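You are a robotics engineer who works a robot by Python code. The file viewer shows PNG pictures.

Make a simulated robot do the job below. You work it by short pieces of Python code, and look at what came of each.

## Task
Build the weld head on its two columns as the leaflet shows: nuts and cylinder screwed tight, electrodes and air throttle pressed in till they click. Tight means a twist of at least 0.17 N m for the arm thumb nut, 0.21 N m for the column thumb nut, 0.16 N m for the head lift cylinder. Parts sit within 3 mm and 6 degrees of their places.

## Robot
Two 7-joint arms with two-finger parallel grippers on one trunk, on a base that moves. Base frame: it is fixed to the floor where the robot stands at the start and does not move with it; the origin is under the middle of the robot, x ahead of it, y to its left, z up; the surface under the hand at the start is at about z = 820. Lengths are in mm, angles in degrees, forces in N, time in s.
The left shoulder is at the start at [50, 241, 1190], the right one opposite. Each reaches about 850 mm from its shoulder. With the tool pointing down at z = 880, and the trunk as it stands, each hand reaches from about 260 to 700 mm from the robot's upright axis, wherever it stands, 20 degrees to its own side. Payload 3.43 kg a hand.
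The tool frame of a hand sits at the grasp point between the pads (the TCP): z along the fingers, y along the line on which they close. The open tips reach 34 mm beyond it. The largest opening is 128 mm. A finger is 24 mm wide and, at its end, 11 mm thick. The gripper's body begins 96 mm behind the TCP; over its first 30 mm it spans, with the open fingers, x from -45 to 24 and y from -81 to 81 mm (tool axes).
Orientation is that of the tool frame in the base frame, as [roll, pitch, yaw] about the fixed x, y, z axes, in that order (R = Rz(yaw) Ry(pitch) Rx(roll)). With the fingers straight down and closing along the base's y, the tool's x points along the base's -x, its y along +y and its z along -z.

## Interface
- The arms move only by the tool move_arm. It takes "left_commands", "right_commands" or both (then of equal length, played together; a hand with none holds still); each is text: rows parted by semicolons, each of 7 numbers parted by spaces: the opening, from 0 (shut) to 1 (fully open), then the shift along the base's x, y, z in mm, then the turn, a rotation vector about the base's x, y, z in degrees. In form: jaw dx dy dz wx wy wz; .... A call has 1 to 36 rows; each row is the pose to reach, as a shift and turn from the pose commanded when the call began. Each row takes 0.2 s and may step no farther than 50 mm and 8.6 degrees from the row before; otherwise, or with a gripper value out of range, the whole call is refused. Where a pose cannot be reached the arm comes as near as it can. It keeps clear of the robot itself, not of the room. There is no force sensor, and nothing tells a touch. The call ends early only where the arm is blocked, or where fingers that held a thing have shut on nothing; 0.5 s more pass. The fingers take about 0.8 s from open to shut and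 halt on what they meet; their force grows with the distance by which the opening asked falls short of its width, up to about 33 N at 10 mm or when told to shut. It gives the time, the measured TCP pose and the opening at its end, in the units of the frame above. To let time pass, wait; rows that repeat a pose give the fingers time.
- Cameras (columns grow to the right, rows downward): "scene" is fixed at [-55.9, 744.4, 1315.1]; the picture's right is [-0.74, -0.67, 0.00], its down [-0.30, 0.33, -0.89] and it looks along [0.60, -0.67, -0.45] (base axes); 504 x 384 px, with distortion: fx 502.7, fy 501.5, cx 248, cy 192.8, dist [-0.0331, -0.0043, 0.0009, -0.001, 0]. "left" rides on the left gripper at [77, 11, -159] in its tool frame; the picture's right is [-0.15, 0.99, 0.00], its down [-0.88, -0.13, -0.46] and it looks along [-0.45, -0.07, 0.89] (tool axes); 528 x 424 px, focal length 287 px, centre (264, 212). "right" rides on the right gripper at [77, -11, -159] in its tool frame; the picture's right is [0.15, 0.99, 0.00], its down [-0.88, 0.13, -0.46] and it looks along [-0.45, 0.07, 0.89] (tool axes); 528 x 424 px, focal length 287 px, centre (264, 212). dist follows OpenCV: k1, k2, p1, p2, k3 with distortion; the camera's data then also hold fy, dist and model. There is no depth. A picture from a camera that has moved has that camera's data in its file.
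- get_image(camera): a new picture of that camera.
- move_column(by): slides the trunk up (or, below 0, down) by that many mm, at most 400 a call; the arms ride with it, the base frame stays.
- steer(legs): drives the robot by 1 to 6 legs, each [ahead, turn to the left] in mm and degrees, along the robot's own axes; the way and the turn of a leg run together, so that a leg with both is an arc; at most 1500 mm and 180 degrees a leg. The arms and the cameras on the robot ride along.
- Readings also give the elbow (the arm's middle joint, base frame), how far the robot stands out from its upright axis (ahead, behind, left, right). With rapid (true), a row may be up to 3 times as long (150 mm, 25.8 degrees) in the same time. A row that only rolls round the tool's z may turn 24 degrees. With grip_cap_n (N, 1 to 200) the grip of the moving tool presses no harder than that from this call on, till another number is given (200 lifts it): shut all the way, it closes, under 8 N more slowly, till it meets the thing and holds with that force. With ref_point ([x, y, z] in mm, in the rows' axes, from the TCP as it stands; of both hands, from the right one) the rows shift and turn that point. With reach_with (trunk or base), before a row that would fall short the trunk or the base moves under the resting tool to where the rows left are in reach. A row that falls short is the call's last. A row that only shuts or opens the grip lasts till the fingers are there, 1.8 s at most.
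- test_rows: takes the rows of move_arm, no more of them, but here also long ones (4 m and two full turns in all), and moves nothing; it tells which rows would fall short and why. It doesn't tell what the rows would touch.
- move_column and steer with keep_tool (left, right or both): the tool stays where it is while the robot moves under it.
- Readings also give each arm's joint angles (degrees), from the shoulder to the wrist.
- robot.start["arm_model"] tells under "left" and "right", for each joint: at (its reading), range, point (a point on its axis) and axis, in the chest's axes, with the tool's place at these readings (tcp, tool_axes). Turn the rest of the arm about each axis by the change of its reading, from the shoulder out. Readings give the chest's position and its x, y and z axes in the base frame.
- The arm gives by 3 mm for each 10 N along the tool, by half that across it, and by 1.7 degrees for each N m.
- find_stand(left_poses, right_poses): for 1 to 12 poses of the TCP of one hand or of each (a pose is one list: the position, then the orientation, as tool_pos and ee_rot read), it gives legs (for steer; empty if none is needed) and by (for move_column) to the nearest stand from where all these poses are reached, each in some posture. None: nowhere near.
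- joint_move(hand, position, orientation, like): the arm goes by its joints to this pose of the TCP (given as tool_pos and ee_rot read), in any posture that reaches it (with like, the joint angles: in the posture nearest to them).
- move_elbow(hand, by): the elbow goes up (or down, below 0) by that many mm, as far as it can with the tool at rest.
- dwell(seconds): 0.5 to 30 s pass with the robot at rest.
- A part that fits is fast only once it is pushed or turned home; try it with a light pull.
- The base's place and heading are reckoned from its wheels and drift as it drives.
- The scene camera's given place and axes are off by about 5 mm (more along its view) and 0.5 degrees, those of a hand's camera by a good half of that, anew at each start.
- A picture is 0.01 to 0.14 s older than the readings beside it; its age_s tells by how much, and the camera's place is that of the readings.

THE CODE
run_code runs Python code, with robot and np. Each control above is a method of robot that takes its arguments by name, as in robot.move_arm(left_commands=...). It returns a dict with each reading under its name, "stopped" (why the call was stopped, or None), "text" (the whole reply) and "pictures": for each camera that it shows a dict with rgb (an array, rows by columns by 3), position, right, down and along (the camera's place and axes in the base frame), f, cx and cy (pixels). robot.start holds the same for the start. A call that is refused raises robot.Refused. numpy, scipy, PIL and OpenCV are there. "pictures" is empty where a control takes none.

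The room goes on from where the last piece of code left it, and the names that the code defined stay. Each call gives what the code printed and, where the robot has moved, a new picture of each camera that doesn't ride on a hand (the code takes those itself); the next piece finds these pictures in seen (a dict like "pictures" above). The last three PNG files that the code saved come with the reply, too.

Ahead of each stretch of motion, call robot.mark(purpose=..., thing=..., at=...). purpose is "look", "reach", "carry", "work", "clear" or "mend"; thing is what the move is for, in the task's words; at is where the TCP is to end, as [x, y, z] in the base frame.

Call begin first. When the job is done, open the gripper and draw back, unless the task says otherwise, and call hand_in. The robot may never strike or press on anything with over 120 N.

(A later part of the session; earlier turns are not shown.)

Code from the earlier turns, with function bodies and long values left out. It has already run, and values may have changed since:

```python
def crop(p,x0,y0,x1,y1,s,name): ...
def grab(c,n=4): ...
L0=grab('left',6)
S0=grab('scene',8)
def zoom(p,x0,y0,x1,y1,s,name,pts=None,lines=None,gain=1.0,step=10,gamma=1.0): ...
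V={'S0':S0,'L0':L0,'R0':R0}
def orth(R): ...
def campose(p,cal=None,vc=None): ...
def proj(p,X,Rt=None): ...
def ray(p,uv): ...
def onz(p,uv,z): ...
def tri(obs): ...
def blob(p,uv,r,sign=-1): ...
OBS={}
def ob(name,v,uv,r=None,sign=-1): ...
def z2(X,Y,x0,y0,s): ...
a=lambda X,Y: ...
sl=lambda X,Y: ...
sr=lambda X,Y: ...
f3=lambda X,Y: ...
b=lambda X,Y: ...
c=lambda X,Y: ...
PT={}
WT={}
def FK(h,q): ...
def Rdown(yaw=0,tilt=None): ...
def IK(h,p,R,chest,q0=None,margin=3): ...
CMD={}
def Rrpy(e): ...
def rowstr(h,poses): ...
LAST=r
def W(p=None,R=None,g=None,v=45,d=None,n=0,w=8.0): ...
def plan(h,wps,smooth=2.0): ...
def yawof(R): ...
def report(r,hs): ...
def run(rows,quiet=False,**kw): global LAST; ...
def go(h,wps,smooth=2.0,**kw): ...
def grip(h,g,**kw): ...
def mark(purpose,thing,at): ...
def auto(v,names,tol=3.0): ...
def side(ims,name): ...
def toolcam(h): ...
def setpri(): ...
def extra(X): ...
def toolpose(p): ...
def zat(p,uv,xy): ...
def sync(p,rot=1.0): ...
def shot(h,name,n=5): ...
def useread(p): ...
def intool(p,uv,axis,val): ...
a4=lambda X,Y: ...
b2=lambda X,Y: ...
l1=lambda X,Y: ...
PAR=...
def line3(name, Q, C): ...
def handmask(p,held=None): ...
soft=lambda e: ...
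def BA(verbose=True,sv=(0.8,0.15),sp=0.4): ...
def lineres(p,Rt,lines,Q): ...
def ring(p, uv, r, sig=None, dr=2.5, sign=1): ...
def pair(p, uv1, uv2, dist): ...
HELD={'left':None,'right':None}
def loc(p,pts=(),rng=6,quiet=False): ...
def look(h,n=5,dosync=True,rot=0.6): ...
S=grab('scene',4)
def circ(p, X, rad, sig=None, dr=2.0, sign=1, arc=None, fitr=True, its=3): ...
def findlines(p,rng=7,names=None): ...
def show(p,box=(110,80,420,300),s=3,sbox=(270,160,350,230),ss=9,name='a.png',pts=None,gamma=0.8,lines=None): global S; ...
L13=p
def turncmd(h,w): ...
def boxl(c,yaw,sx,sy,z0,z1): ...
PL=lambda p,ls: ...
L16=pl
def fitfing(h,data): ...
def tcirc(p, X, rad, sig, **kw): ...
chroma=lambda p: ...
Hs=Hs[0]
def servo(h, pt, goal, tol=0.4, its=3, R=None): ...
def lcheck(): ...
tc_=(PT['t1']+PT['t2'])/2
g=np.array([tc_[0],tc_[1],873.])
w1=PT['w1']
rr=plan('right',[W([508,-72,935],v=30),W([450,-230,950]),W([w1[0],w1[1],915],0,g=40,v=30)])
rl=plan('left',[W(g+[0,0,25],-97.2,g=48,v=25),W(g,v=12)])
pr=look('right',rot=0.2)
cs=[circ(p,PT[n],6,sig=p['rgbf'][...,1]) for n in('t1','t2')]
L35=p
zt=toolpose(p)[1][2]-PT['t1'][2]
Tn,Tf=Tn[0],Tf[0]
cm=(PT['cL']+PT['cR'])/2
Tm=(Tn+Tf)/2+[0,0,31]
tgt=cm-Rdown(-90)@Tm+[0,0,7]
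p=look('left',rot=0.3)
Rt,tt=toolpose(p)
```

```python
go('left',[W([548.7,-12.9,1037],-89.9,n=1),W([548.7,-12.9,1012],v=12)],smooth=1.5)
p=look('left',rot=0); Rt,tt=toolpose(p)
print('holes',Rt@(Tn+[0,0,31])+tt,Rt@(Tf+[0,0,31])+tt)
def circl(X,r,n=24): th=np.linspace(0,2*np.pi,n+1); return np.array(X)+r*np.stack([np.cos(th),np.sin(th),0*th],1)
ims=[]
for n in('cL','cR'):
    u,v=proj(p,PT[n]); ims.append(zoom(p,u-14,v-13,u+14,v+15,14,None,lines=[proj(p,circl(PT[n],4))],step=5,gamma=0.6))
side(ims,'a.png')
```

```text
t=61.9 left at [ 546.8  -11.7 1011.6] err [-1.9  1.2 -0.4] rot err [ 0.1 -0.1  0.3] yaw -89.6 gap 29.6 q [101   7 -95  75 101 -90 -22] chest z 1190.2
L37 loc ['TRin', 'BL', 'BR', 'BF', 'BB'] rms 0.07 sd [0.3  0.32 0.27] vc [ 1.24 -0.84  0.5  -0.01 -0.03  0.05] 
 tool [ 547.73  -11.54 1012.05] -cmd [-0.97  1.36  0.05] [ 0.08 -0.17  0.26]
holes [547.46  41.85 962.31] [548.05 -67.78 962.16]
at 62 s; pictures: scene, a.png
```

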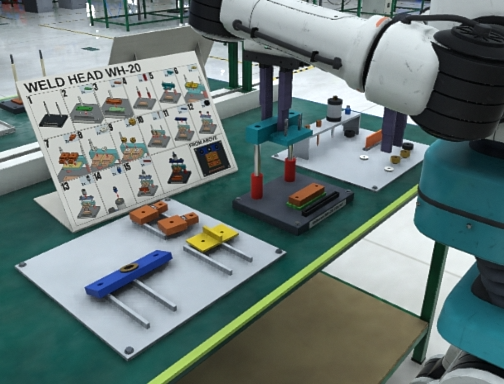

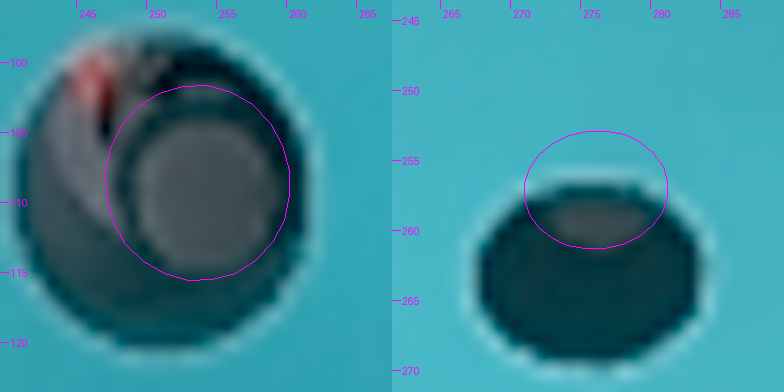

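```python
go('left',[W(d=[0.6,-1.2,-1],R=-89.95,n=1),W(d=[0,0,-6],v=3)],smooth=1.5)
p=look('left',rot=0,dosync=False); Rt,tt=toolpose(p)
print('holes',Rt@(Tn+[0,0,31])+tt,Rt@(Tf+[0,0,31])+tt)
print(tcirc(p,Tn,6.1,p['rgbf'][...,1]-p['rgbf'][...,0]),tcirc(p,Tf,6.1,p['rgbf'][...,1]-p['rgbf'][...,0]))
print(circ(p,PT['cL'],2.8,sign=-1,sig=p['rgbf'][...,0]))
```

```text
t=63.3 left at [ 548.3  -14.4 1005.8] err [-0.03 -1.66  0.75] rot err [ 0.2  -0.3   0.35] yaw -89.6 gap 29.6 q [100   7 -95  76 100 -89 -21] chest z 1190.2
L38 loc ['TRin', 'BL', 'BR', 'BF', 'BB'] rms 0.08 sd [0.29 0.31 0.26] vc [ 0.94  0.14 -0.08  0.01 -0.08 -0.01] 
 tool [ 547.6   -12.66 1006.5 ] -cmd [-0.73  0.08  1.44] [ 0.14 -0.37  0.21]
holes [547.58  40.79 956.82] [547.99 -68.84 956.55]
(array([53.28, -0.17, 18.81]), np.float64(6.082490734834482), np.float64(0.08655278475009325)) (array([-56.32,  -0.16,  18.81]), np.float64(5.9667159774765866), np.float64(0.10087003075301995))
(array([548.8 ,  40.32, 983.55]), np.float64(3.0507015717182675), np.float64(0.05433293681174224))
at 63 s; pictures: scene
```

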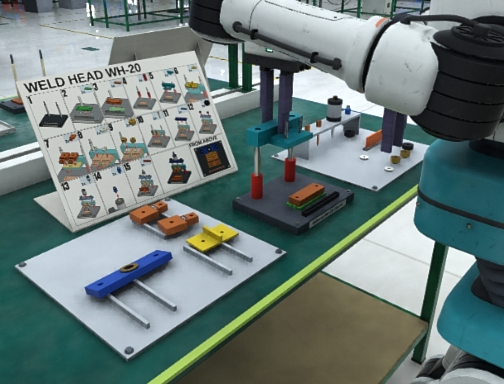

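```python
turncmd('left',[0.05,-0.15,0.15])
go('left',[W(d=[1.3,-0.4,0],R=-90,n=2),W(d=[0,0,-4],v=3)],smooth=1.5)
p=look('left',rot=0,dosync=False); Rt,tt=toolpose(p)
print('holes',Rt@(Tn+[0,0,30])+tt,Rt@(Tf+[0,0,30])+tt)
print(circ(p,PT['cL'],2.8,sign=-1,sig=p['rgbf'][...,0]))
```

```text
t=64.6 left at [ 549.1  -13.7 1001.7] err [-0.53 -0.56  0.65] rot err [0.3 0.3 0.2] yaw -89.8 gap 29.6 q [100   6 -95  74 100 -89 -22] chest z 1190.1
L39 loc ['TRin', 'BL', 'BR', 'BF', 'BB'] rms 0.04 sd [0.28 0.31 0.26] vc [ 0.96  0.2   0.22  0.   -0.09  0.01] 
 tool [ 549.7   -13.29 1002.69] -cmd [ 0.07 -0.15  1.64] [0.22 0.25 0.01]
holes [549.38  40.23 954.09] [549.31 -69.41 953.66]
(array([549.01,  40.35, 983.55]), np.float64(3.0499283889644397), np.float64(0.08017297546168281))
at 65 s; pictures: scene
```

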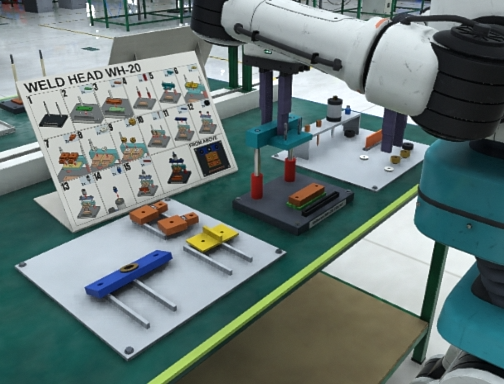

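```python
turncmd('left',[0.1,0.12,0])
go('left',[W([549.2,-13.1,950],-90,v=18),W([549.2,-13.1,938],v=7)])
p=look('left',rot=0,dosync=False); Rt,tt=toolpose(p)
print('holes',Rt@(Tn+[0,0,30])+tt,Rt@(Tf+[0,0,30])+tt,'stud',Rt@np.array([20.3,-44.13,4.3])+tt)
show(p,box=(100,40,400,290),s=3,sbox=(220,120,340,230),ss=6,pts=[PT['cL'],PT['cR']])
print(PT['y1'],PT['y2'])
m3=lambda X,Y:z2(X,Y,110,80,3)
for q in [(306,537),(615,462)]: print(onz(L13,m3(*q),PT['y1'][2]))
for q in [(219,620),(538,601),(541,768),(234,792)]: print(onz(L0,a(*q),PT['y1'][2]))
print('rib',tri({'L13':m3(447,529),'S0':sl(1061,229)}),tri({'L13':m3(468,526),'S0':sl(1050,234)}))
```

```text
t=66.3 left at [550.1 -14.2 938.8] err [ 0.9 -1.1  0.8] rot err [ 0.1  0.2 -0.2] yaw -90.2 gap 29.6 q [ 94   6 -99  75  97 -83 -22] chest z 1190.0
L40 loc ['BL', 'BR', 'BF', 'BB'] rms 0.08 sd [0.23 0.2  0.27] vc [ 1.13  1.51  1.16  0.1  -0.    0.02] 
 tool [549.41 -13.34 939.4 ] -cmd [ 0.21 -0.24  1.4 ] [ 0.11  0.17 -0.15]
holes [549.31  40.08 890.68] [548.93 -69.56 890.48] stud [505.32   7.08 935.27]
[504.99 189.66 838.44] [508.4  233.31 838.39]
[479.01 172.22 838.44]
[486.3  255.3  838.44]
[478.99 171.94 838.44]
[486.37 255.89 838.44]
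[533.84 252.17 838.44]
[528.29 167.8  838.44]
rib [482.96 210.64 848.94] [483.58 215.82 849.17]
at 66 s; pictures: scene, a.png
```

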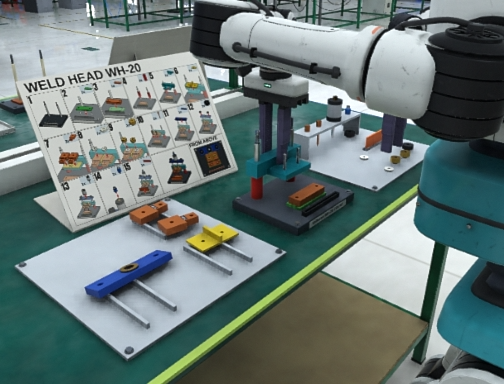

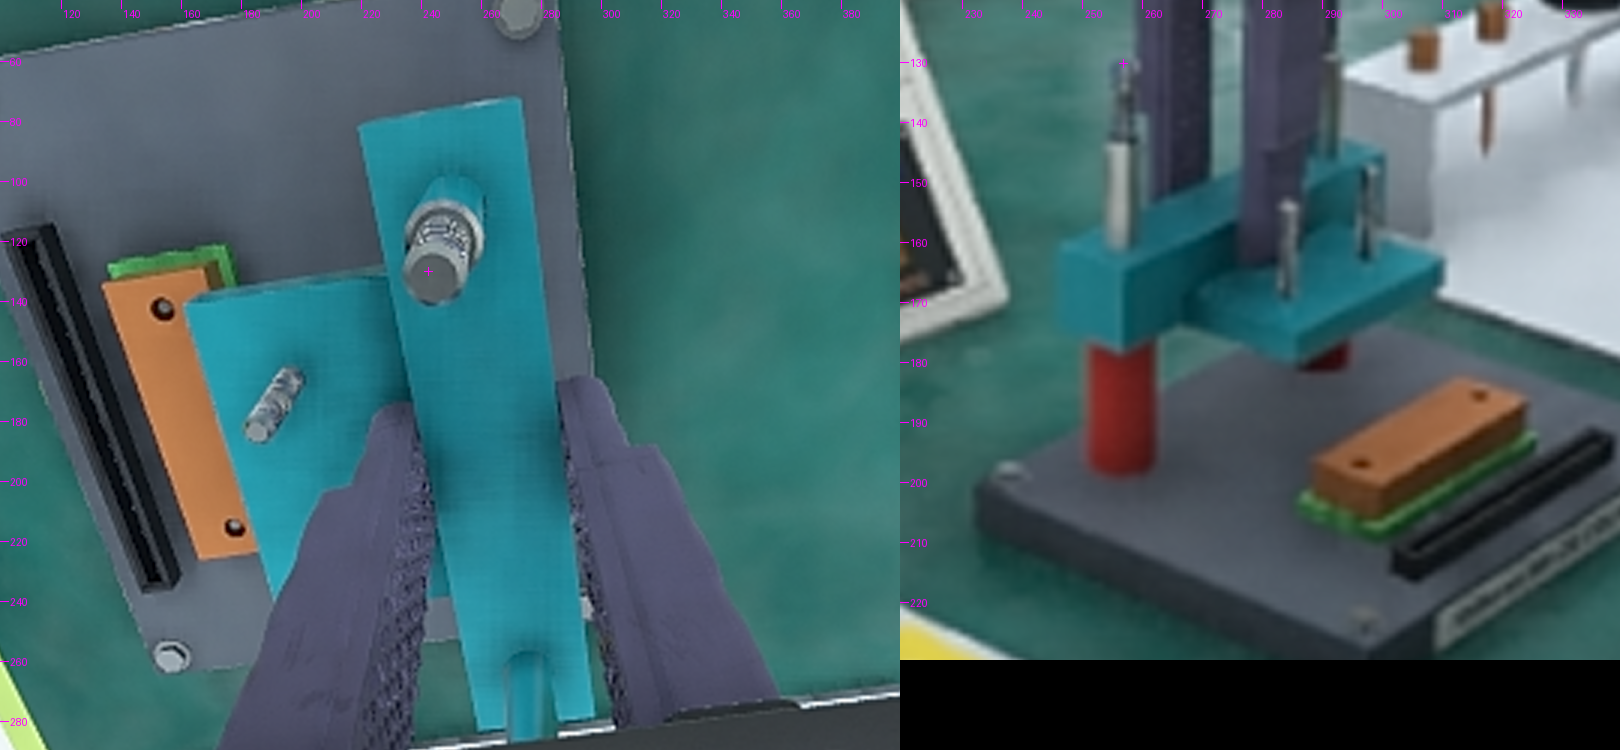

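```python
L40=p; sync(p,0)
for v in ['L37','L38','L39','L40']:
    q=V[v]; X,r_,e=circ(q,PT['cL']+[0.4,-0.3,0],3.0,sign=-1 if v!='L40' else 0,sig=q['rgbf'][...,0],dr=1.5); print(v,X,r_,e); OBS['cL'][v]=proj(q,X); WT[('cL',v)]=0.8
mark('clear','teal carriage',[500,0,990])
grip('left',46,quiet=True); HELD['left']=None
yc=(PT['y1']+PT['y2'])/2; d=PT['y2']-PT['y1']; yw=np.degrees(np.arctan2(-d[0],d[1])); print(yc,yw)
mark('reach','yellow insulator',[yc[0],yc[1],875])
go('left',[W(d=[0,0,52],v=30),W([490,-8,995],-82,g=30),W([488,110,975],-45),W([yc[0],yc[1],925],yw,g=22),W([yc[0],yc[1],893],v=20)])
p=look('left',rot=0.2); cs=[circ(p,PT[n],3.3,sig=p['rgbf'][...,1]) for n in('y1','y2')]; print(cs)
show(p,box=(100,80,400,290),s=3,sbox=(180,120,340,290),ss=4,pts=[PT['y1'],PT['y2']])
S1=S
```

```text
sync left dp [ 0.21 -0.24  1.4 ] dw [ 0.11  0.17 -0.15]
L37 [548.74  40.31 983.55] 3.0124544873227443 0.08220908761414461
L38 [548.8   40.32 983.55] 3.052368604275869 0.05188083070717386
L39 [549.01  40.36 983.55] 3.0469163570842355 0.07658404945997063
L40 [548.79  39.74 983.55] 3.2231035885051775 0.21613810310154546
[506.7  211.49 838.42] -4.471740695379186
t=71.5 left at [504.6 210.9 892. ] err [-2.1  -0.59 -1.  ] rot err [ 0.1  -0.01 -0.03] yaw -4.5 gap 23.6 q [  95   46 -108  106   90  -75   55] chest z 1190.3
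L41 loc ['TLin', 'TLf', 'BL', 'BF', 'BB'] rms 0.22 sd [0.22 0.14 0.35] vc [-0.74 -0.83  0.6  -0.07 -0.02 -0.13] 
 tool [505.11 211.29 892.26] -cmd [-1.59 -0.2  -0.74] [ 0.   -0.16 -0.21]
[(array([504.99, 189.66, 838.44]), np.float64(3.3), np.float64(0.0)), (array([508.4 , 233.31, 838.39]), np.float64(3.3), np.float64(0.0))]
at 72 s; pictures: scene, a.png
```

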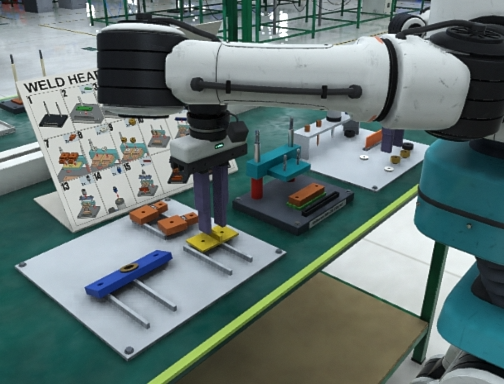

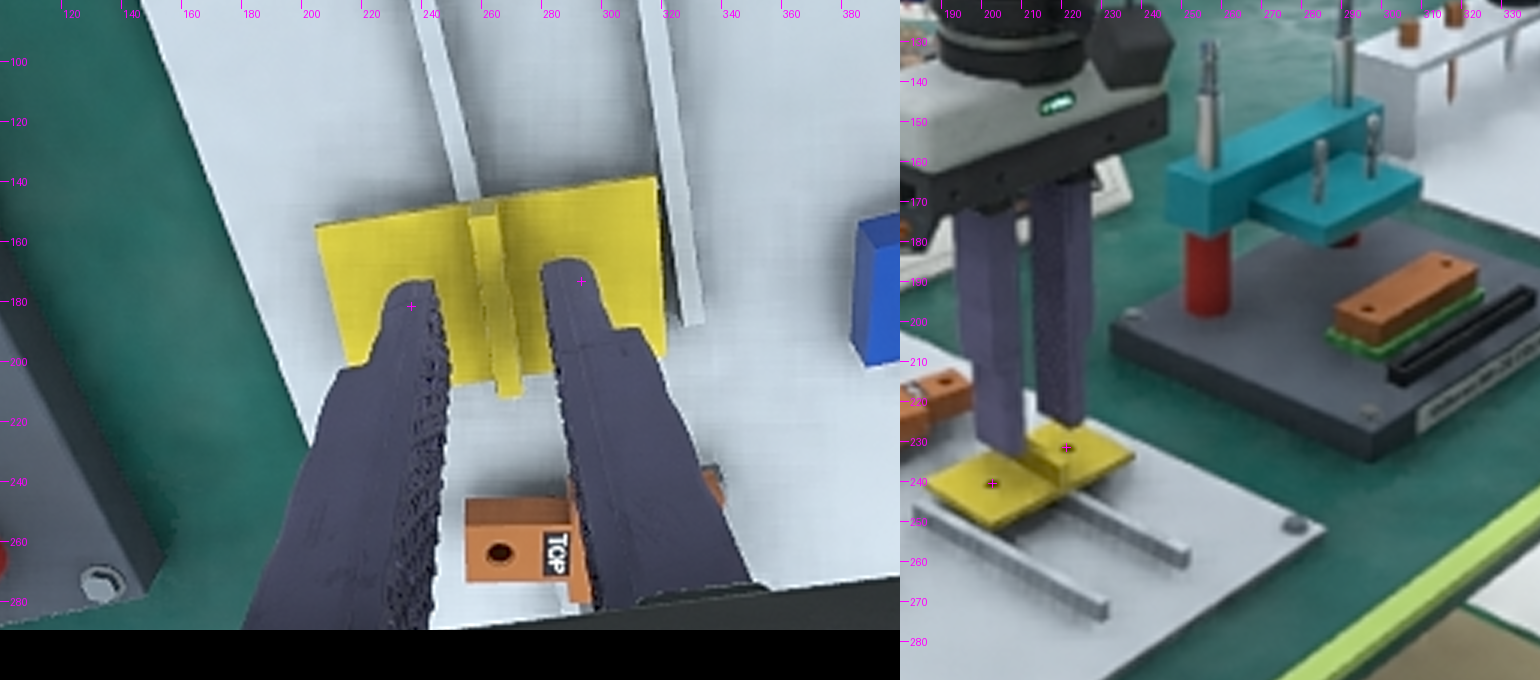

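```python
go('left',[W([yc[0]-0.4,yc[1],875.3],yw,g=18,v=12)],quiet=True)
grip('left',0)
assert 2<LAST['left_finger_gap']<8
p=look('left',rot=0.2); L42=p; zt=toolpose(p)[1][2]-yc[2]
Y1=tcirc(p,[0,-22,zt],3.3,p['rgbf'][...,1],dr=3); Y2=tcirc(p,[0,22,zt],3.3,p['rgbf'][...,1],dr=3); print(Y1,Y2)
HELD['left']=[((-26,26),(-43,43),(zt-3,zt+4))]
mark('carry','yellow insulator',[504.8,-14.7,943])
go('left',[W(d=[0,0,40],v=25),W([492,120,1015],-2),W([496,20,1030],0),W([504.8,-14.7,1018],v=25)])
p=look('left',rot=0.2); L43=p
Y1=tcirc(p,Y1[0],3.3,p['rgbf'][...,0]); Y2=tcirc(p,Y2[0],3.3,p['rgbf'][...,0]); print(Y1,Y2); Y1,Y2=Y1[0],Y2[0]
stL=np.array([504.8,7.3,935.]); stR=np.array([504.8,-36.7,935.])
show(p,box=(100,60,400,290),s=3,sbox=(220,90,340,200),ss=6,pts=[stL,stR,stL-[0,0,33],stR-[0,0,33],PT['cL'],PT['cR']])
```

```text
t=73.7 left at [506.8 212.4 875.8] err [0.5  0.91 0.5 ] rot err [ 0.09 -0.11 -0.03] yaw -4.5 gap 5.7 q [  94   45 -110  105   88  -73   55] chest z 1191.2
L42 loc ['TLin', 'TLf', 'BL', 'BF'] rms 0.24 sd [0.21 0.2  0.47] vc [ 0.4   0.16 -0.05 -0.1   0.02 -0.1 ] 
 tool [507.24 211.93 874.49] -cmd [ 0.94  0.45 -0.81] [-0.12 -0.17 -0.25]
(array([  0.96, -21.88,  36.07]), np.float64(3.192562294567631), np.float64(0.0584471826345836)) (array([ 1.03, 21.74, 36.07]), np.float64(3.1456836843184153), np.float64(0.060376841935308956))
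t=76.4 left at [ 505.6  -15.2 1019.6] err [ 0.8 -0.5  1.6] rot err [ 0.1 -0.2 -0.1] yaw -0.1 gap 5.7 q [106   9 -98  86 106 -86  75] chest z 1190.4
L43 loc ['TLin', 'TLb', 'TRin', 'TRf', 'BL', 'BR', 'BF'] rms 0.09 sd [0.26 0.25 0.15] vc [-0.25 -0.54  0.31 -0.05 -0.08  0.02] 
 tool [ 504.74  -14.44 1020.2 ] -cmd [-0.06  0.26  2.2 ] [-0.   -0.31 -0.14]
(array([  0.94, -21.91,  36.07]), np.float64(3.1893737115334306), np.float64(0.04765418379516984)) (array([ 1.  , 21.73, 36.07]), np.float64(3.178133328171427), np.float64(0.05752574785326791))
at 76 s; pictures: scene, a.png
```

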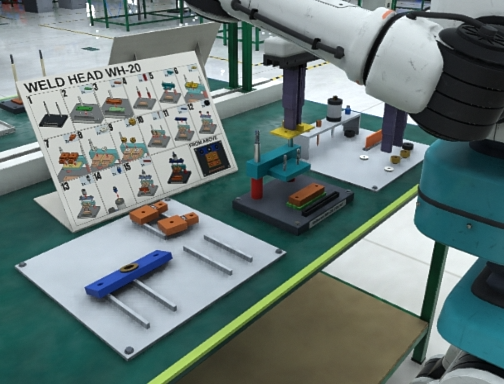

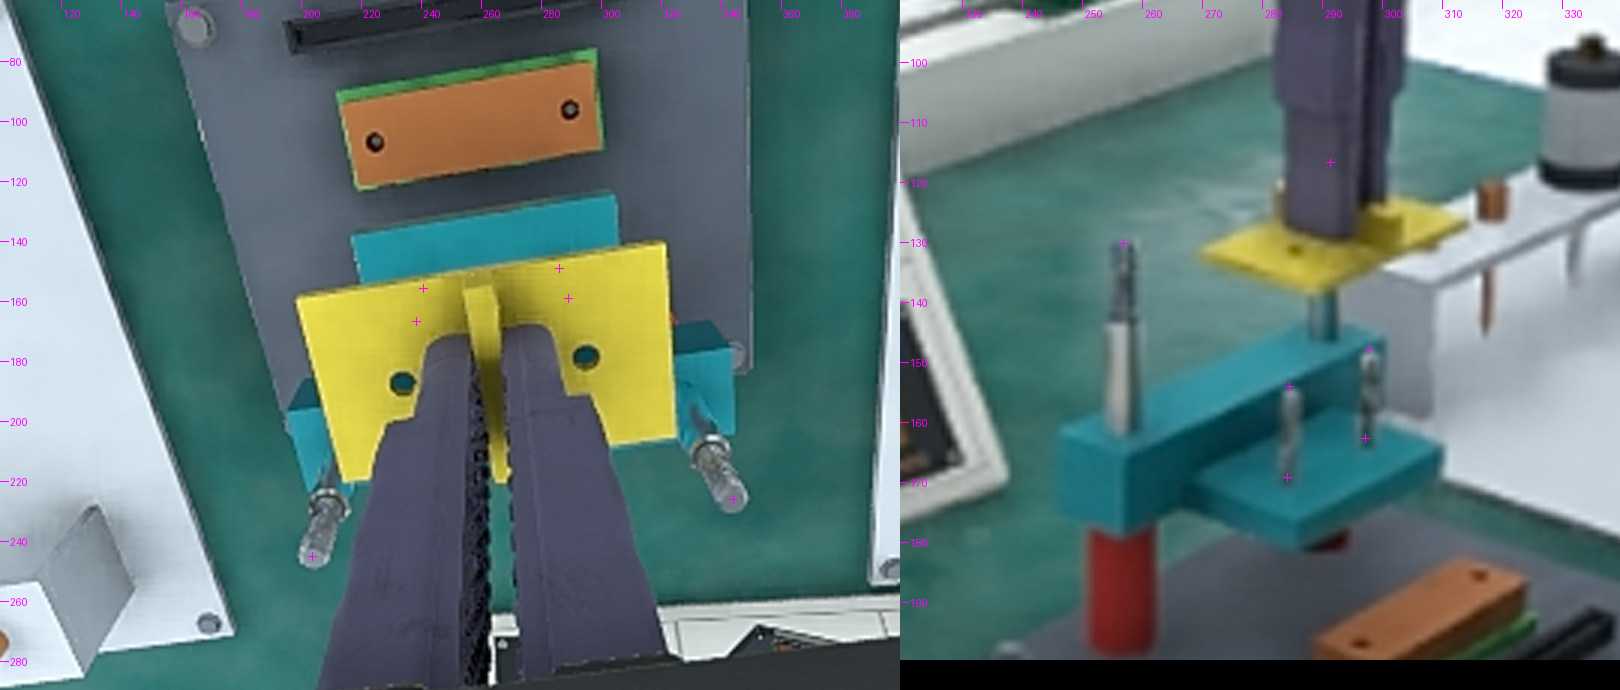

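```python
_l3=line3
def line3(name,Q,C):
    if name[0]!='B': return _l3(name,Q,C)
    sg=1 if name in('BL','BB') else -1; ax=0 if name in('BL','BR') else 1
    span=(Q['BF'],Q['BB']) if ax==0 else (Q['BR'],Q['BL'])
    cand=[(Q[name]+sg*Q['YS'],Q['z0']),(Q[name],Q['zB']-Q['ch']),(Q[name]-sg*Q['ch'],Q['zB'])]
    if sg*(Q[name]-C[1-ax])<0: v,z=cand[0]
    else: v,z=max(cand[1:],key=lambda c:sg*(c[0]-C[1-ax])/(C[2]-c[1]))
    A=np.zeros((3,3)); A[:,2]=z; A[:,1-ax]=[v,v,v+sg]; A[:,ax]=[span[0]+4,span[1]-4,span[0]+4]
    s=np.radians(Q['psi']); dx=A[:,0]-500; dy=A[:,1]; A[:,0]-=s*dy; A[:,1]+=s*dx
    return A
PAR['YS']=0.
for n,arc in(('cR',(-130,70)),('cL',(-80,110))):
    X,r_,e=circ(L43,PT[n],3.9,sig=-L43['rgbf'][...,0],arc=arc,fitr=False); print(n,X,e); OBS[n]['L43']=proj(L43,X); WT[(n,'L43')]=0.5
for v,ns in {'L43':['h1','h2'],'L40':['h1','h2'],'L39':['h2'],'L38':['h2'],'L37':['h2'],'L36':['h2'],'R20':['h1','h2'],'R21':['h1','h2'],'R22':['h1','h2'],'R23':['h1','h2'],'R26':['h1','h2'],'R28':['h1','h2'],'R29':['h1','h2'],'R30':['h1','h2'],'R31':['h1','h2'],'R32':['h1','h2']}.items():
    q=V[v]
    for n in ns:
        uv=proj(q,PT[n])
        if uv.min()<8: continue
        X,r_,e=circ(q,PT[n]+[0,0,0.6],3.3,sig=q['rgbf'][...,0]-0.7*q['rgbf'][...,2])
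        if e<0.2 and 2.8<r_<3.9: OBS.setdefault(n,{})[v]=proj(q,X)
        else: print('skip',v,n,X,r_,e)
BA(['L40','L43','L42','R22','R23','cL','cR','h1','h2','w1','w2','n1','n2','a1','a2','a1e','a2e','k2'])
print([ (v,np.round(proj(V[v],PT['cL'])-uv,1).tolist()) for v,uv in OBS['cL'].items()])
side([zoom(L40,155,125,215,195,7,None),zoom(L43,208,118,314,160,7,None),zoom(S1,275,143,315,187,11,None,step=5)],'a.png')
```

```text
cR [548.51 -69.31 983.55] 0.13934318706992793
cL [548.37  40.49 983.55] 0.1568682635606949
skip R20 h1 [463.28 -48.55 859.3 ] 2.5718266902674936 0.08229597065583213
skip R20 h2 [463.1   19.16 859.3 ] 2.581807247224462 0.040428578912774994
skip R21 h1 [463.26 -48.56 859.3 ] 2.6100636908039485 0.024275423605330016
skip R21 h2 [463.15  19.13 859.3 ] 2.5785026960768853 0.055295291826891614
skip R22 h1 [463.49 -48.56 859.3 ] 2.699764853039842 0.06356090360668074
skip R22 h2 [463.25  19.06 859.3 ] 2.659795547483139 0.050408984843182736
skip R26 h1 [463.18 -48.84 859.3 ] 2.6529575607851448 0.040618307154332164
skip R26 h2 [463.05  18.92 859.3 ] 2.7673257821962314 0.036896156293037455
skip R28 h1 [463.11 -48.75 859.3 ] 2.5908030939614655 0.05120829696321469
skip R28 h2 [463.03  19.1  859.3 ] 2.609593885605627 0.021416409977728486
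skip R29 h1 [463.11 -48.73 859.3 ] 2.654247450901354 0.06117250596333909
skip R29 h2 [462.93  19.11 859.3 ] 2.6673717064405627 0.04426028895804185
skip R30 h1 [463.24 -48.79 859.3 ] 2.6394490058566826 0.06411468016777112
skip R30 h2 [463.05  18.98 859.3 ] 2.747664441650707 0.03320225363332814
skip R31 h1 [463.13 -48.77 859.3 ] 2.656814291807989 0.06339059303526125
skip R31 h2 [463.   19.  859.3] 2.6262324477892256 0.05388561738687222
scene [ 1.07  0.53  0.06 -0.02 -0.01  0.31] sd [0.84 0.85 0.84 0.04 0.05 0.04]
left [-1.69  0.52  5.02  0.14  0.33  0.3 ] sd [0.25 0.29 0.47 0.05 0.05 0.05]
right [-0.87 -0.76  0.09  0.07  0.14  0.07] sd [0.28 0.3  0.49 0.04 0.04 0.05]
{'psi': -0.01, 'TLin': 146.2, 'TLout': 485.62, 'TLf': 389.23, 'TLb': 708.38, 'TRin': -174.76, 'TRout': -513.73, 'TRf': 389.49, 'TRb': 689.5, 'zT': 823.84, 'z0': 820.77, 'BL': 85.95, 'BR': -114.47, 'BF': 408.79, 'BB': 578.94, 'zB': 837.35, 'ch': 0.52, 'YS': 0.24, 'SF': 422.34, 'SB': 429.79, 'SL': 43.96, 'SR': -72.93, 'zS': 846.72, 'bTs': 0.28, 'bTl': 0.33, 'bTr': 0.62, 'bBs': 0.24, 'bBl': -0.18, 'bBr': 0.15, 'bSs': -0.0, 'bSl': 0.48, 'bSr': 0.57}
L40 [ 0.58  1.96  0.85 -0.09  0.    0.07] lines 13 rms 0.11 max 0.16
L42 [ 0.45  0.29  0.16 -0.13  0.02 -0.07] lines 10 rms 0.12 max 0.21
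L43 [ 0.1  -0.63  0.32 -0.09 -0.02 -0.  ] lines 27 rms 0.09 max 0.23
R22 [ 0.77  0.31 -0.61  0.01 -0.05 -0.02] lines 24 rms 0.07 max 0.17
R23 [-0.33  0.05  0.02 -0.04 -0.05  0.08] lines 11 rms 0.11 max 0.22
a1e [579.67 195.98 848.21] 0.3 | a1 [588.33 237.09 848.19] 0.2 | a2e [658.86 205.66 848.43] 0.0 | a2 [658.8  247.75 848.12] 0.2 | cL [548.53  40.82 983.79] 0.2 | cR [548.58 -69.34 983.78] 0.3 | w1 [ 421.98 -292.95  829.18] 0.2 | n1 [ 430.63 -341.88  841.  ] 0.3 | n2 [ 429.53 -392.15  840.97] 0.2 | w2 [ 502.96 -317.36  829.2 ] 0.1 | k2 [ 614.86 -428.81  838.79] 0.1 | h1 [463.1  -48.59 858.36] 0.0 | h2 [462.93  19.5  858.49] 0.1 | 
[('L0', [0.0, 0.2]), ('R0', [-0.0, 0.1]), ('S0', [0.0, 0.1]), ('R20', [-0.2, 0.0]), ('L37', [0.0, -0.0]), ('L38', [-0.0, 0.0]), ('L39', [-0.1, -0.0]), ('L40', [-0.0, -0.1]), ('L43', [0.1, 0.1])]
at 76 s; pictures: a.png
```

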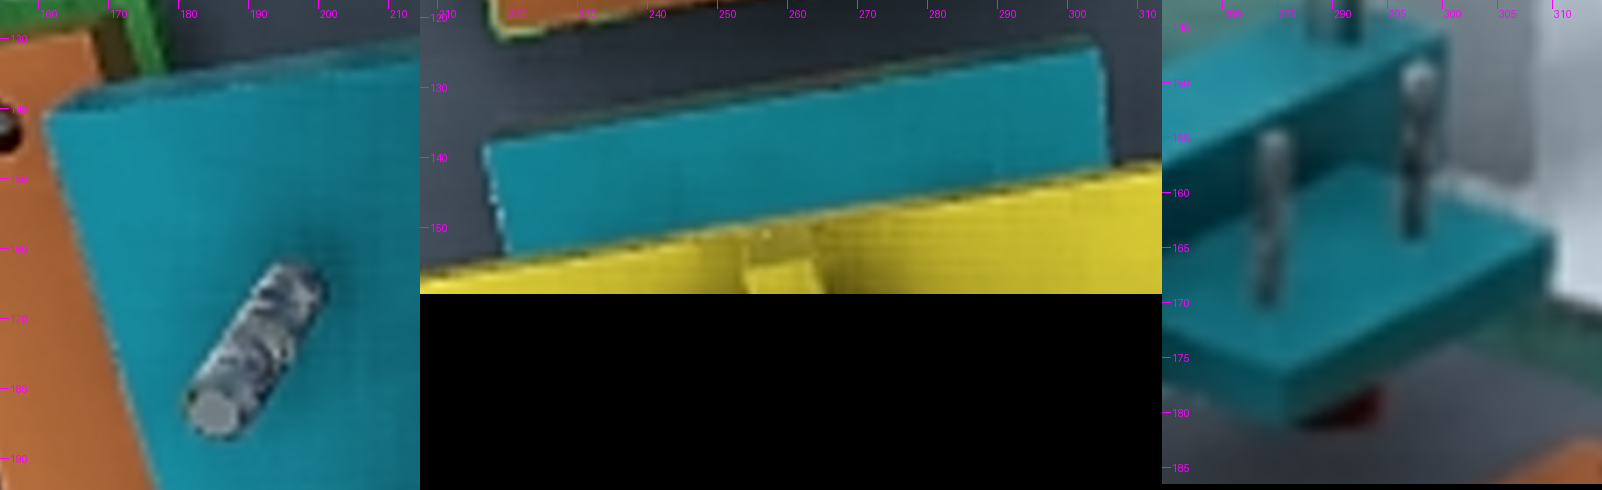

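```python
V['S1']=S1
for v in ['R20','R21','R22','R26','R28','R29','R30','R31']:
    for n in('h1','h2'): q=V[v]; OBS[n][v]=proj(q,circ(q,PT[n],2.7,sig=q['rgbf'][...,0]-0.7*q['rgbf'][...,2])[0])
zt0=19.3
print('held: corner',intool(L40,(160.8,140.8),2,zt0+19),'foot',intool(L40,(196.2,166.5),2,zt0+19),'top',intool(L40,(185,183),2,zt0-14.2),'hole',intool(L35,proj(L35,Tn,toolcam('left')),2,zt0))
for n,o in {'cornL':{'L43':(303.8,125.2),'S1':(285.5,176)},'cornR':{'L43':(215.2,138.0),'S1':(310,163.6)}}.items():
    X=tri(o); print(n,X,[np.round(proj(V[v],X)-uv,1) for v,uv in o.items()])
for uv,y in(((284.8,155.0),7.5),((297.9,148.7),-36.5),((283.9,170),7.5),((297.4,163.6),-36.5)):
    t,d=ray(S1,uv); print(t+d*(y-t[1])/d[1])
sync(L43,0)
Y1=tcirc(L43,Y1,3.3,L43['rgbf'][...,0])[0]; Y2=tcirc(L43,Y2,3.3,L43['rgbf'][...,0])[0]; print(Y1,Y2,toolpose(L42)[1][2]-PT['y1'][2])
```

```text
held: corner [ 40.58 -63.6   38.3 ] foot [ 19.72 -44.79  38.3 ] top [ 20.34 -44.56   5.1 ] hole [53.27 -0.12 19.3 ]
cornL [485.81  26.76 899.44] [array([0.1, 0.1]), array([0.1, 0. ])]
cornR [485.71 -57.24 898.59] [array([0.7, 0.8]), array([0.5, 0.1])]
[503.98   7.5  933.2 ]
[504.45 -36.5  933.31]
[505.1    7.5  900.23]
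[504.11 -36.5  900.23]
sync left dp [ 0.35 -0.08  0.01] dw [-0.04 -0.18 -0.13]
[  1.14 -21.6   36.07] [ 1.19 22.13 36.07] 35.958537377635025
at 76 s; pictures: none, as the robot has not moved
```

```python
go('left',[W([505.2,-15.2,986],0,v=20),W([505.2,-15.2,976.5],v=8)])
p=look('left',rot=0); Rt,tt=toolpose(p); print('holes',Rt@Y1+tt,Rt@Y2+tt)
stL=np.array([504.,7.1,933.3]); stR=np.array([504.,-36.9,933.3])
ims=[]
for X in(stR,stL):
    u,v=proj(p,X); ims.append(zoom(p,u-10,v-8,u+10,v+12,16,None,lines=[proj(p,circl(X,2.3))],step=5,gamma=0.6))
side(ims,'a.png')
```

```text
t=77.6 left at [504.7 -15.8 974.8] err [-0.5 -0.6 -1.7] rot err [-0.  -0.2 -0.1] yaw -0.1 gap 5.7 q [ 102    9 -101   87  102  -82   76] chest z 1190.4
L44 loc ['TLin', 'TRin', 'TRf', 'BL', 'BR', 'BF'] rms 0.11 sd [0.21 0.28 0.14] vc [-0.17 -0.96 -0.49 -0.07 -0.04 -0.02] 
 tool [504.11 -15.78 975.67] -cmd [-1.09 -0.58 -0.83] [-0.11 -0.23 -0.18]
holes [503.04 -37.45 939.63] [503.14   6.29 939.55]
at 78 s; pictures: scene, a.png
```

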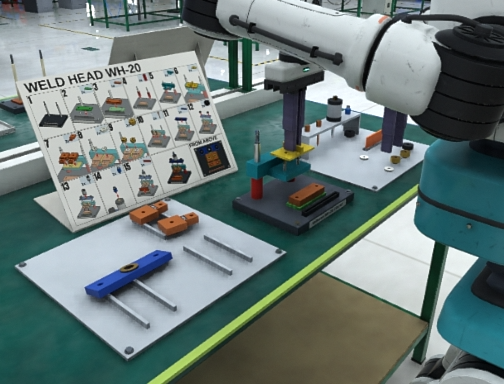

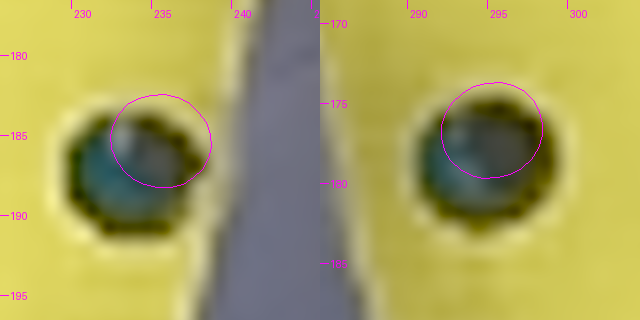

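```python
go('left',[W(d=[0.9,0.9,-1],n=1),W(d=[0,0,-7],v=3.5)],smooth=1.5)
p=look('left',rot=0,dosync=False); Rt,tt=toolpose(p); print('holes',Rt@Y1+tt,Rt@Y2+tt)
ims=[]
for X in(stR,stL):
    u,v=proj(p,X); ims.append(zoom(p,u-10,v-8,u+10,v+12,16,None,lines=[proj(p,circl(X,2.3))],step=5,gamma=0.6))
side(ims,'a.png')
```

```text
t=78.8 left at [506.  -15.7 967.3] err [ 0.99 -0.82 -0.37] rot err [ 0.1 -0.2 -0.2] yaw -0.2 gap 5.7 q [ 101    9 -101   87  101  -81   76] chest z 1190.4
L45 loc ['TLin', 'TRin', 'TRf', 'BL', 'BR', 'BF'] rms 0.11 sd [0.21 0.27 0.14] vc [ 0.17 -0.6   0.39  0.01  0.03 -0.05] 
 tool [505.33 -14.87 967.23] -cmd [ 0.32  0.02 -0.44] [ 0.01 -0.29 -0.18]
holes [504.3  -36.46 931.15] [504.4    7.27 931.15]
at 79 s; pictures: scene, a.png
```

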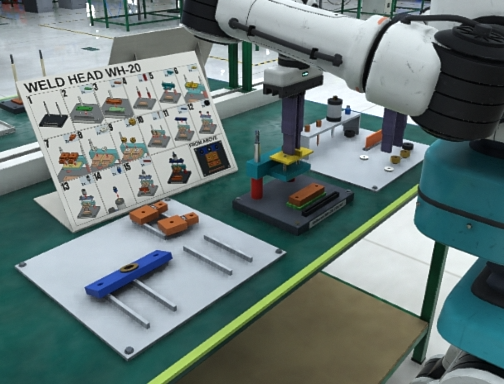

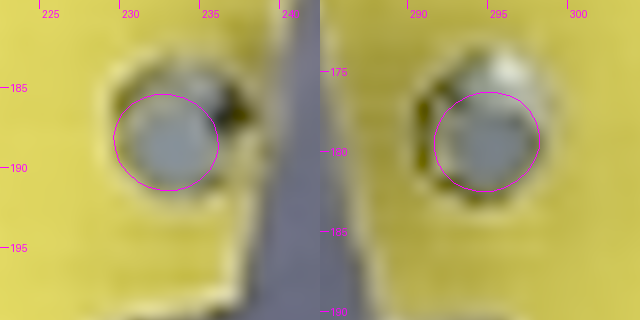

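```python
go('left',[W([505.8,-14.9,942],v=10)])
p=look('left',rot=0); Rt,tt=toolpose(p); print('holes',Rt@Y1+tt,Rt@Y2+tt)
def armf(n,X):
    e=PT[n+'e']-PT[n]; e[2]=0; e/=np.linalg.norm(e); d=X-PT[n]; return np.array([d@e,d@np.array([-e[1],e[0],0]),X[2]])
print('a2 wide',[armf('a2',onz(L16,f3(*q),848.15)) for q in [(857,723),(955,697),(981,797),(877,817)]])
print('a1 wide',[armf('a1',onz(L0,a(*q),848.2)) for q in [(436,903),(588,907),(574,1027),(429,1020)]])
m3=lambda X,Y:z2(X,Y,100,80,3)
print('a1 narrow',[armf('a1',onz(V['L41'],m3(*q),848.2)) for q in [(466,524),(466,581),(570,581),(570,525)]])
show(p,box=(100,60,400,290),s=3,sbox=(230,120,340,210),ss=7)
```

```text
t=80.3 left at [506.4 -15.8 940.9] err [ 0.6 -0.9 -1.1] rot err [ 0.2 -0.1 -0.1] yaw -0.1 gap 5.7 q [  99    8 -104   87  100  -78   76] chest z 1190.3
L46 loc ['TRin', 'TRf', 'BL', 'BR', 'BF'] rms 0.10 sd [0.18 0.27 0.16] vc [-0.37 -0.84  0.18 -0.    0.04 -0.01] 
 tool [506.02 -15.38 941.52] -cmd [ 0.22 -0.48 -0.48] [ 0.05 -0.22 -0.15]
holes [504.95 -36.95 905.42] [505.02   6.79 905.46]
a2 wide [array([-20.41, -16.96, 848.15]), array([-21.31,  17.29, 848.15]), array([ 22.55,  18.4 , 848.15]), array([ 20.9 , -19.6 , 848.15])]
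a1 wide [array([ 22.15, -18.57, 848.2 ]), array([-20.3 , -19.73, 848.2 ]), array([-21.03,  18.85, 848.2 ]), array([ 20.82,  18.88, 848.2 ])]
a1 narrow [array([ 51.34, -10.61, 848.2 ]), array([ 52.05,   9.47, 848.2 ]), array([ 21.87,  10.33, 848.2 ]), array([ 22.25,  -9.46, 848.2 ])]
at 80 s; pictures: scene, a.png
```

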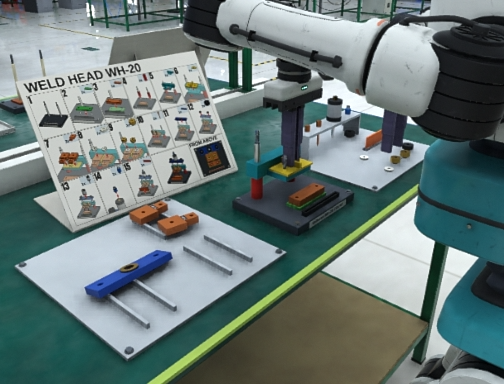

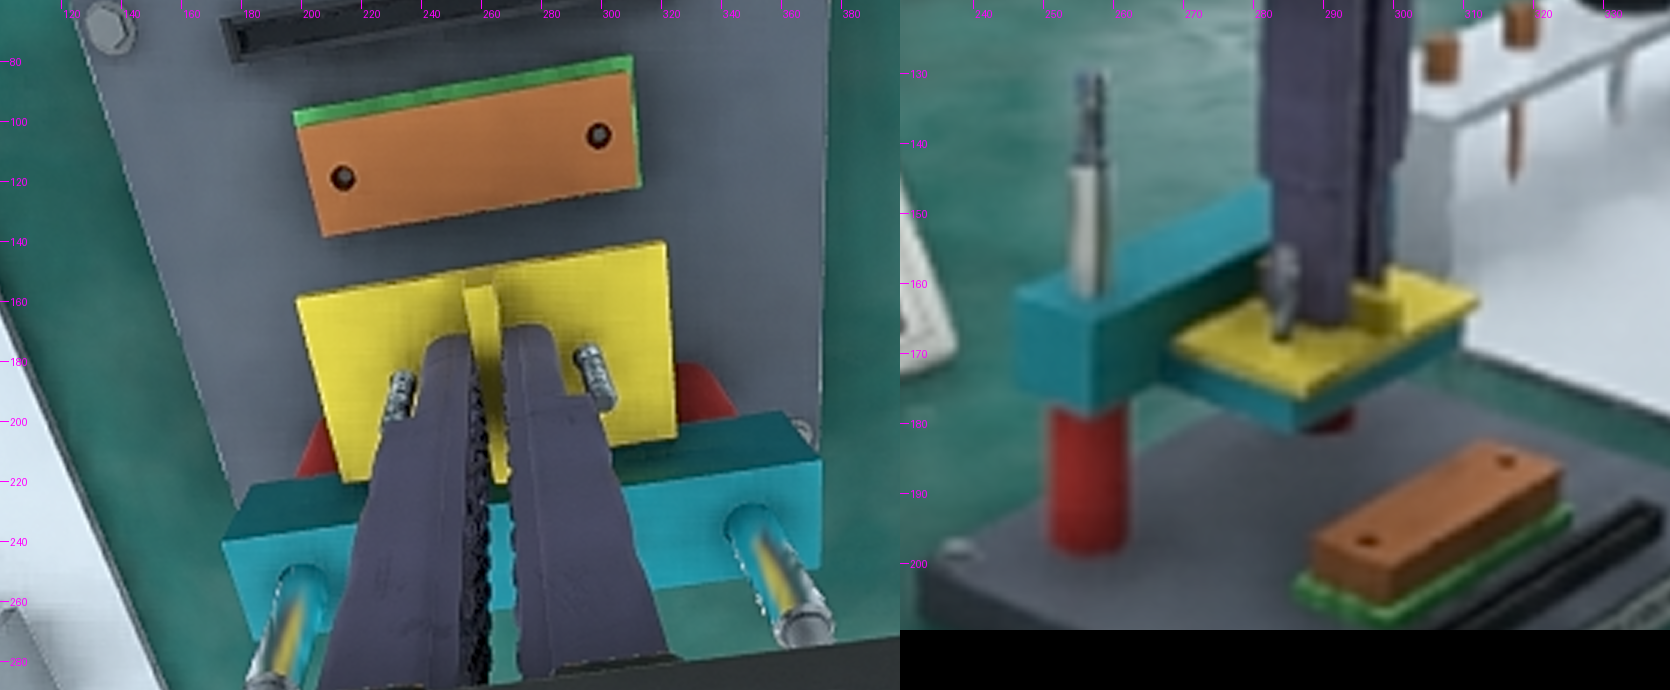

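```python
bl,br=onz(S0,f3(219,695),821),onz(S0,f3(716,512),821); print('leaflet foot',bl,br)
for top,ft in(((50,245),bl),((585,155),br)):
    t,d=ray(S0,f3(*top)); n=(bl-br)/np.linalg.norm(bl-br); print('top',t+d*((ft-t)@n)/(d@n))
def armgrasp(n):
    e=PT[n+'e']-PT[n]; e[2]=0; e/=np.linalg.norm(e); g=PT[n]+38.5*e; g[2]=871.3
    return g,np.degrees(np.arctan2(-e[1],-e[0]))
g,yw=armgrasp('a1'); print(g,yw)
mark('clear','yellow insulator',[504,-15,985])
go('left',[W(d=[0,0.4,0],g=12.5,n=2)],smooth=0.01,quiet=True); HELD['left']=None; print(LAST['left_finger_gap'])
mark('reach','copper arm',g)
go('left',[W(d=[-1,0,46],v=20),W([497,100,990],25,g=30),W(g+[0,0,60],yw-4,g=40),W(g+[0,0,22],yw,v=22)])
p=look('left',rot=0.2); print([circ(p,PT[n],3.3,sig=p['rgbf'][...,0]) for n in('a1','a1e')])
show(p,box=(100,60,400,290),s=3,sbox=(230,120,340,210),ss=7,pts=[PT['a1'],PT['a1e'],stL,stR]); V['S2']=S2=S
```

```text
leaflet foot [738.87 356.12 821.  ] [693.45 -59.92 821.  ]
top [ 886.46  340.01 1083.2 ]
top [ 845.    -76.47 1080.82]
[580.39 199.41 871.3 ] 78.1112226557204
12.5
t=85.3 left at [581.4 200.4 892.2] err [ 1.01  0.99 -1.1 ] rot err [-0.06  0.22 -0.01] yaw 78.1 gap 39.1 q [  97   34 -112   85   98  -73  126] chest z 1190.4
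L47 loc ['TLin', 'TLf', 'TLb'] rms 0.04 sd [0.34 0.11 0.12] vc [-0.24 -1.81 -0.83  0.02 -0.    0.11] 
 tool [581.67 200.04 892.45] -cmd [ 1.28  0.63 -0.85] [-0.08  0.18  0.  ]
[(array([588.89, 237.07, 848.19]), np.float64(3.8016792358368523), np.float64(0.322988868803632)), (array([579.36, 195.72, 848.21]), np.float64(3.291218003494844), np.float64(0.15430956221070932))]
at 85 s; pictures: scene, a.png
```

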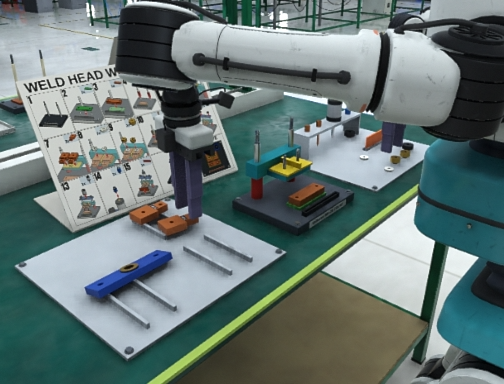

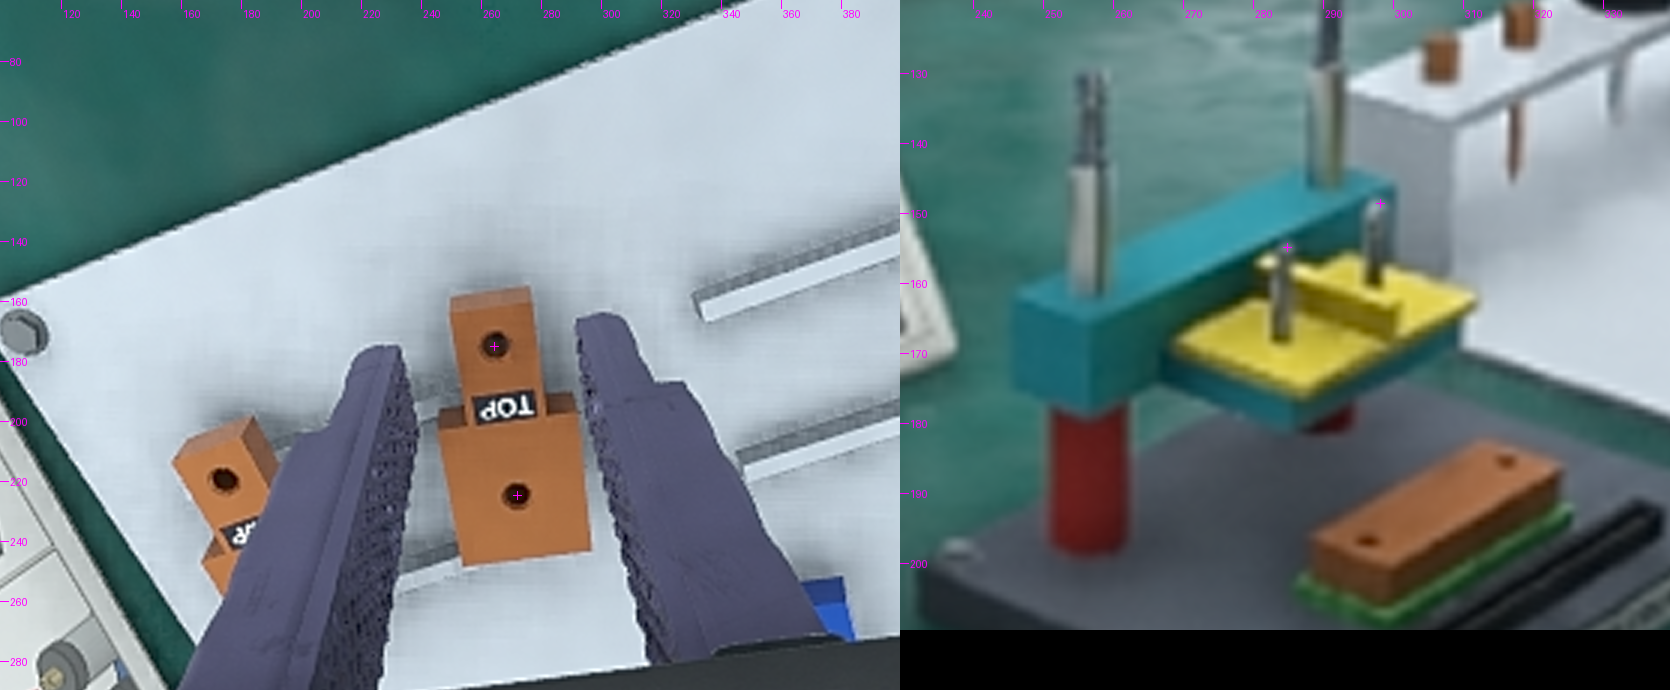

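```python
auto(p['name'],['a1','a1e','a2e'])
go('left',[W(g-[0.3,0.2,0],yw,g=34,v=12)],quiet=True)
grip('left',6)
assert 17<LAST['left_finger_gap']<23
p=look('left',rot=0.2); zt=toolpose(p)[1][2]-848.2
def armholes(p,zt):
    Rc=toolcam('left'); return [intool(p,blob(p,proj(p,np.array(X),Rc),9),2,zt) for X in([-38.5,0,zt],[3.5,0,zt])]
Ah,Ae=armholes(p,zt); print(Ah,Ae)
HELD['left']=[((-60,-17),(-19,19),(zt,zt+14)),((-17,14),(-10,10),(zt,zt+14))]
stR=np.array([504.4,-36.7,933.3]); stL=np.array([504.3,7.3,933.3])
tgt=stR-Rdown(0)@(Ah+[0,0,14])+[0,0,7]; print(tgt)
mark('carry','copper arm',[tgt[0],tgt[1],942])
go('left',[W(d=[0,0,35],v=25),W([490,130,975],45),W(tgt+[-3,25,22],4),W(tgt+[0,0,12],0,v=25),W(tgt,v=10)])
p=look('left',rot=0.2); Rt,tt=toolpose(p); print(armholes(p,zt)); print('hole',Rt@(Ah+[0,0,14])+tt)
show(p,box=(180,130,400,290),s=4,sbox=(250,110,340,200),ss=7,pts=[stL,stR],lines=boxl([505.3,-14.7],0,48.5,84,904.3,904.3)[:1])
```

```text
L47 {'a1': [-0.5, 0.0], 'a1e': [0.1, -0.4], 'a2e': [0.5, -0.3]}
t=87.4 left at [580.1 197.4 872.4] err [ 0.01 -1.81  1.1 ] rot err [ 0.27 -0.16 -0.01] yaw 78.1 gap 19.7 q [  95   34 -113   85   96  -71  127] chest z 1190.5
L48 loc ['TLin', 'TLb'] rms 0.03 sd [0.52 0.12 0.65] vc [ 0.04 -1.31 -0.1  -0.01 -0.   -0.02] 
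 tool [579.28 198.29 872.92] -cmd [-0.82 -0.92  1.62] [ 0.33 -0.18 -0.08]
[-39.84  -0.05  24.72] [ 2.58  0.05 24.72]
[464.56 -36.65 979.02]
t=90.7 left at [465.5 -36.7 978. ] err [ 0.94 -0.05 -1.02] rot err [-0.1  0.3  0.1] yaw 0.1 gap 19.5 q [ 103    6 -100   92  103  -81   84] chest z 1190.6
L49 loc ['TLin', 'TLf', 'TRin', 'TRf', 'BL', 'BR', 'BF'] rms 0.40 sd [0.25 0.28 0.16] vc [-0.6  -0.   -0.04  0.05 -0.03 -0.  ] 
 tool [465.4  -36.08 977.16] -cmd [ 0.84  0.57 -1.87] [-0.2   0.31  0.24]
[array([-39.92,   0.17,  24.72]), array([ 2.05,  0.13, 24.72])]
hole [505.02 -36.1  938.22]
at 91 s; pictures: scene, a.png
```

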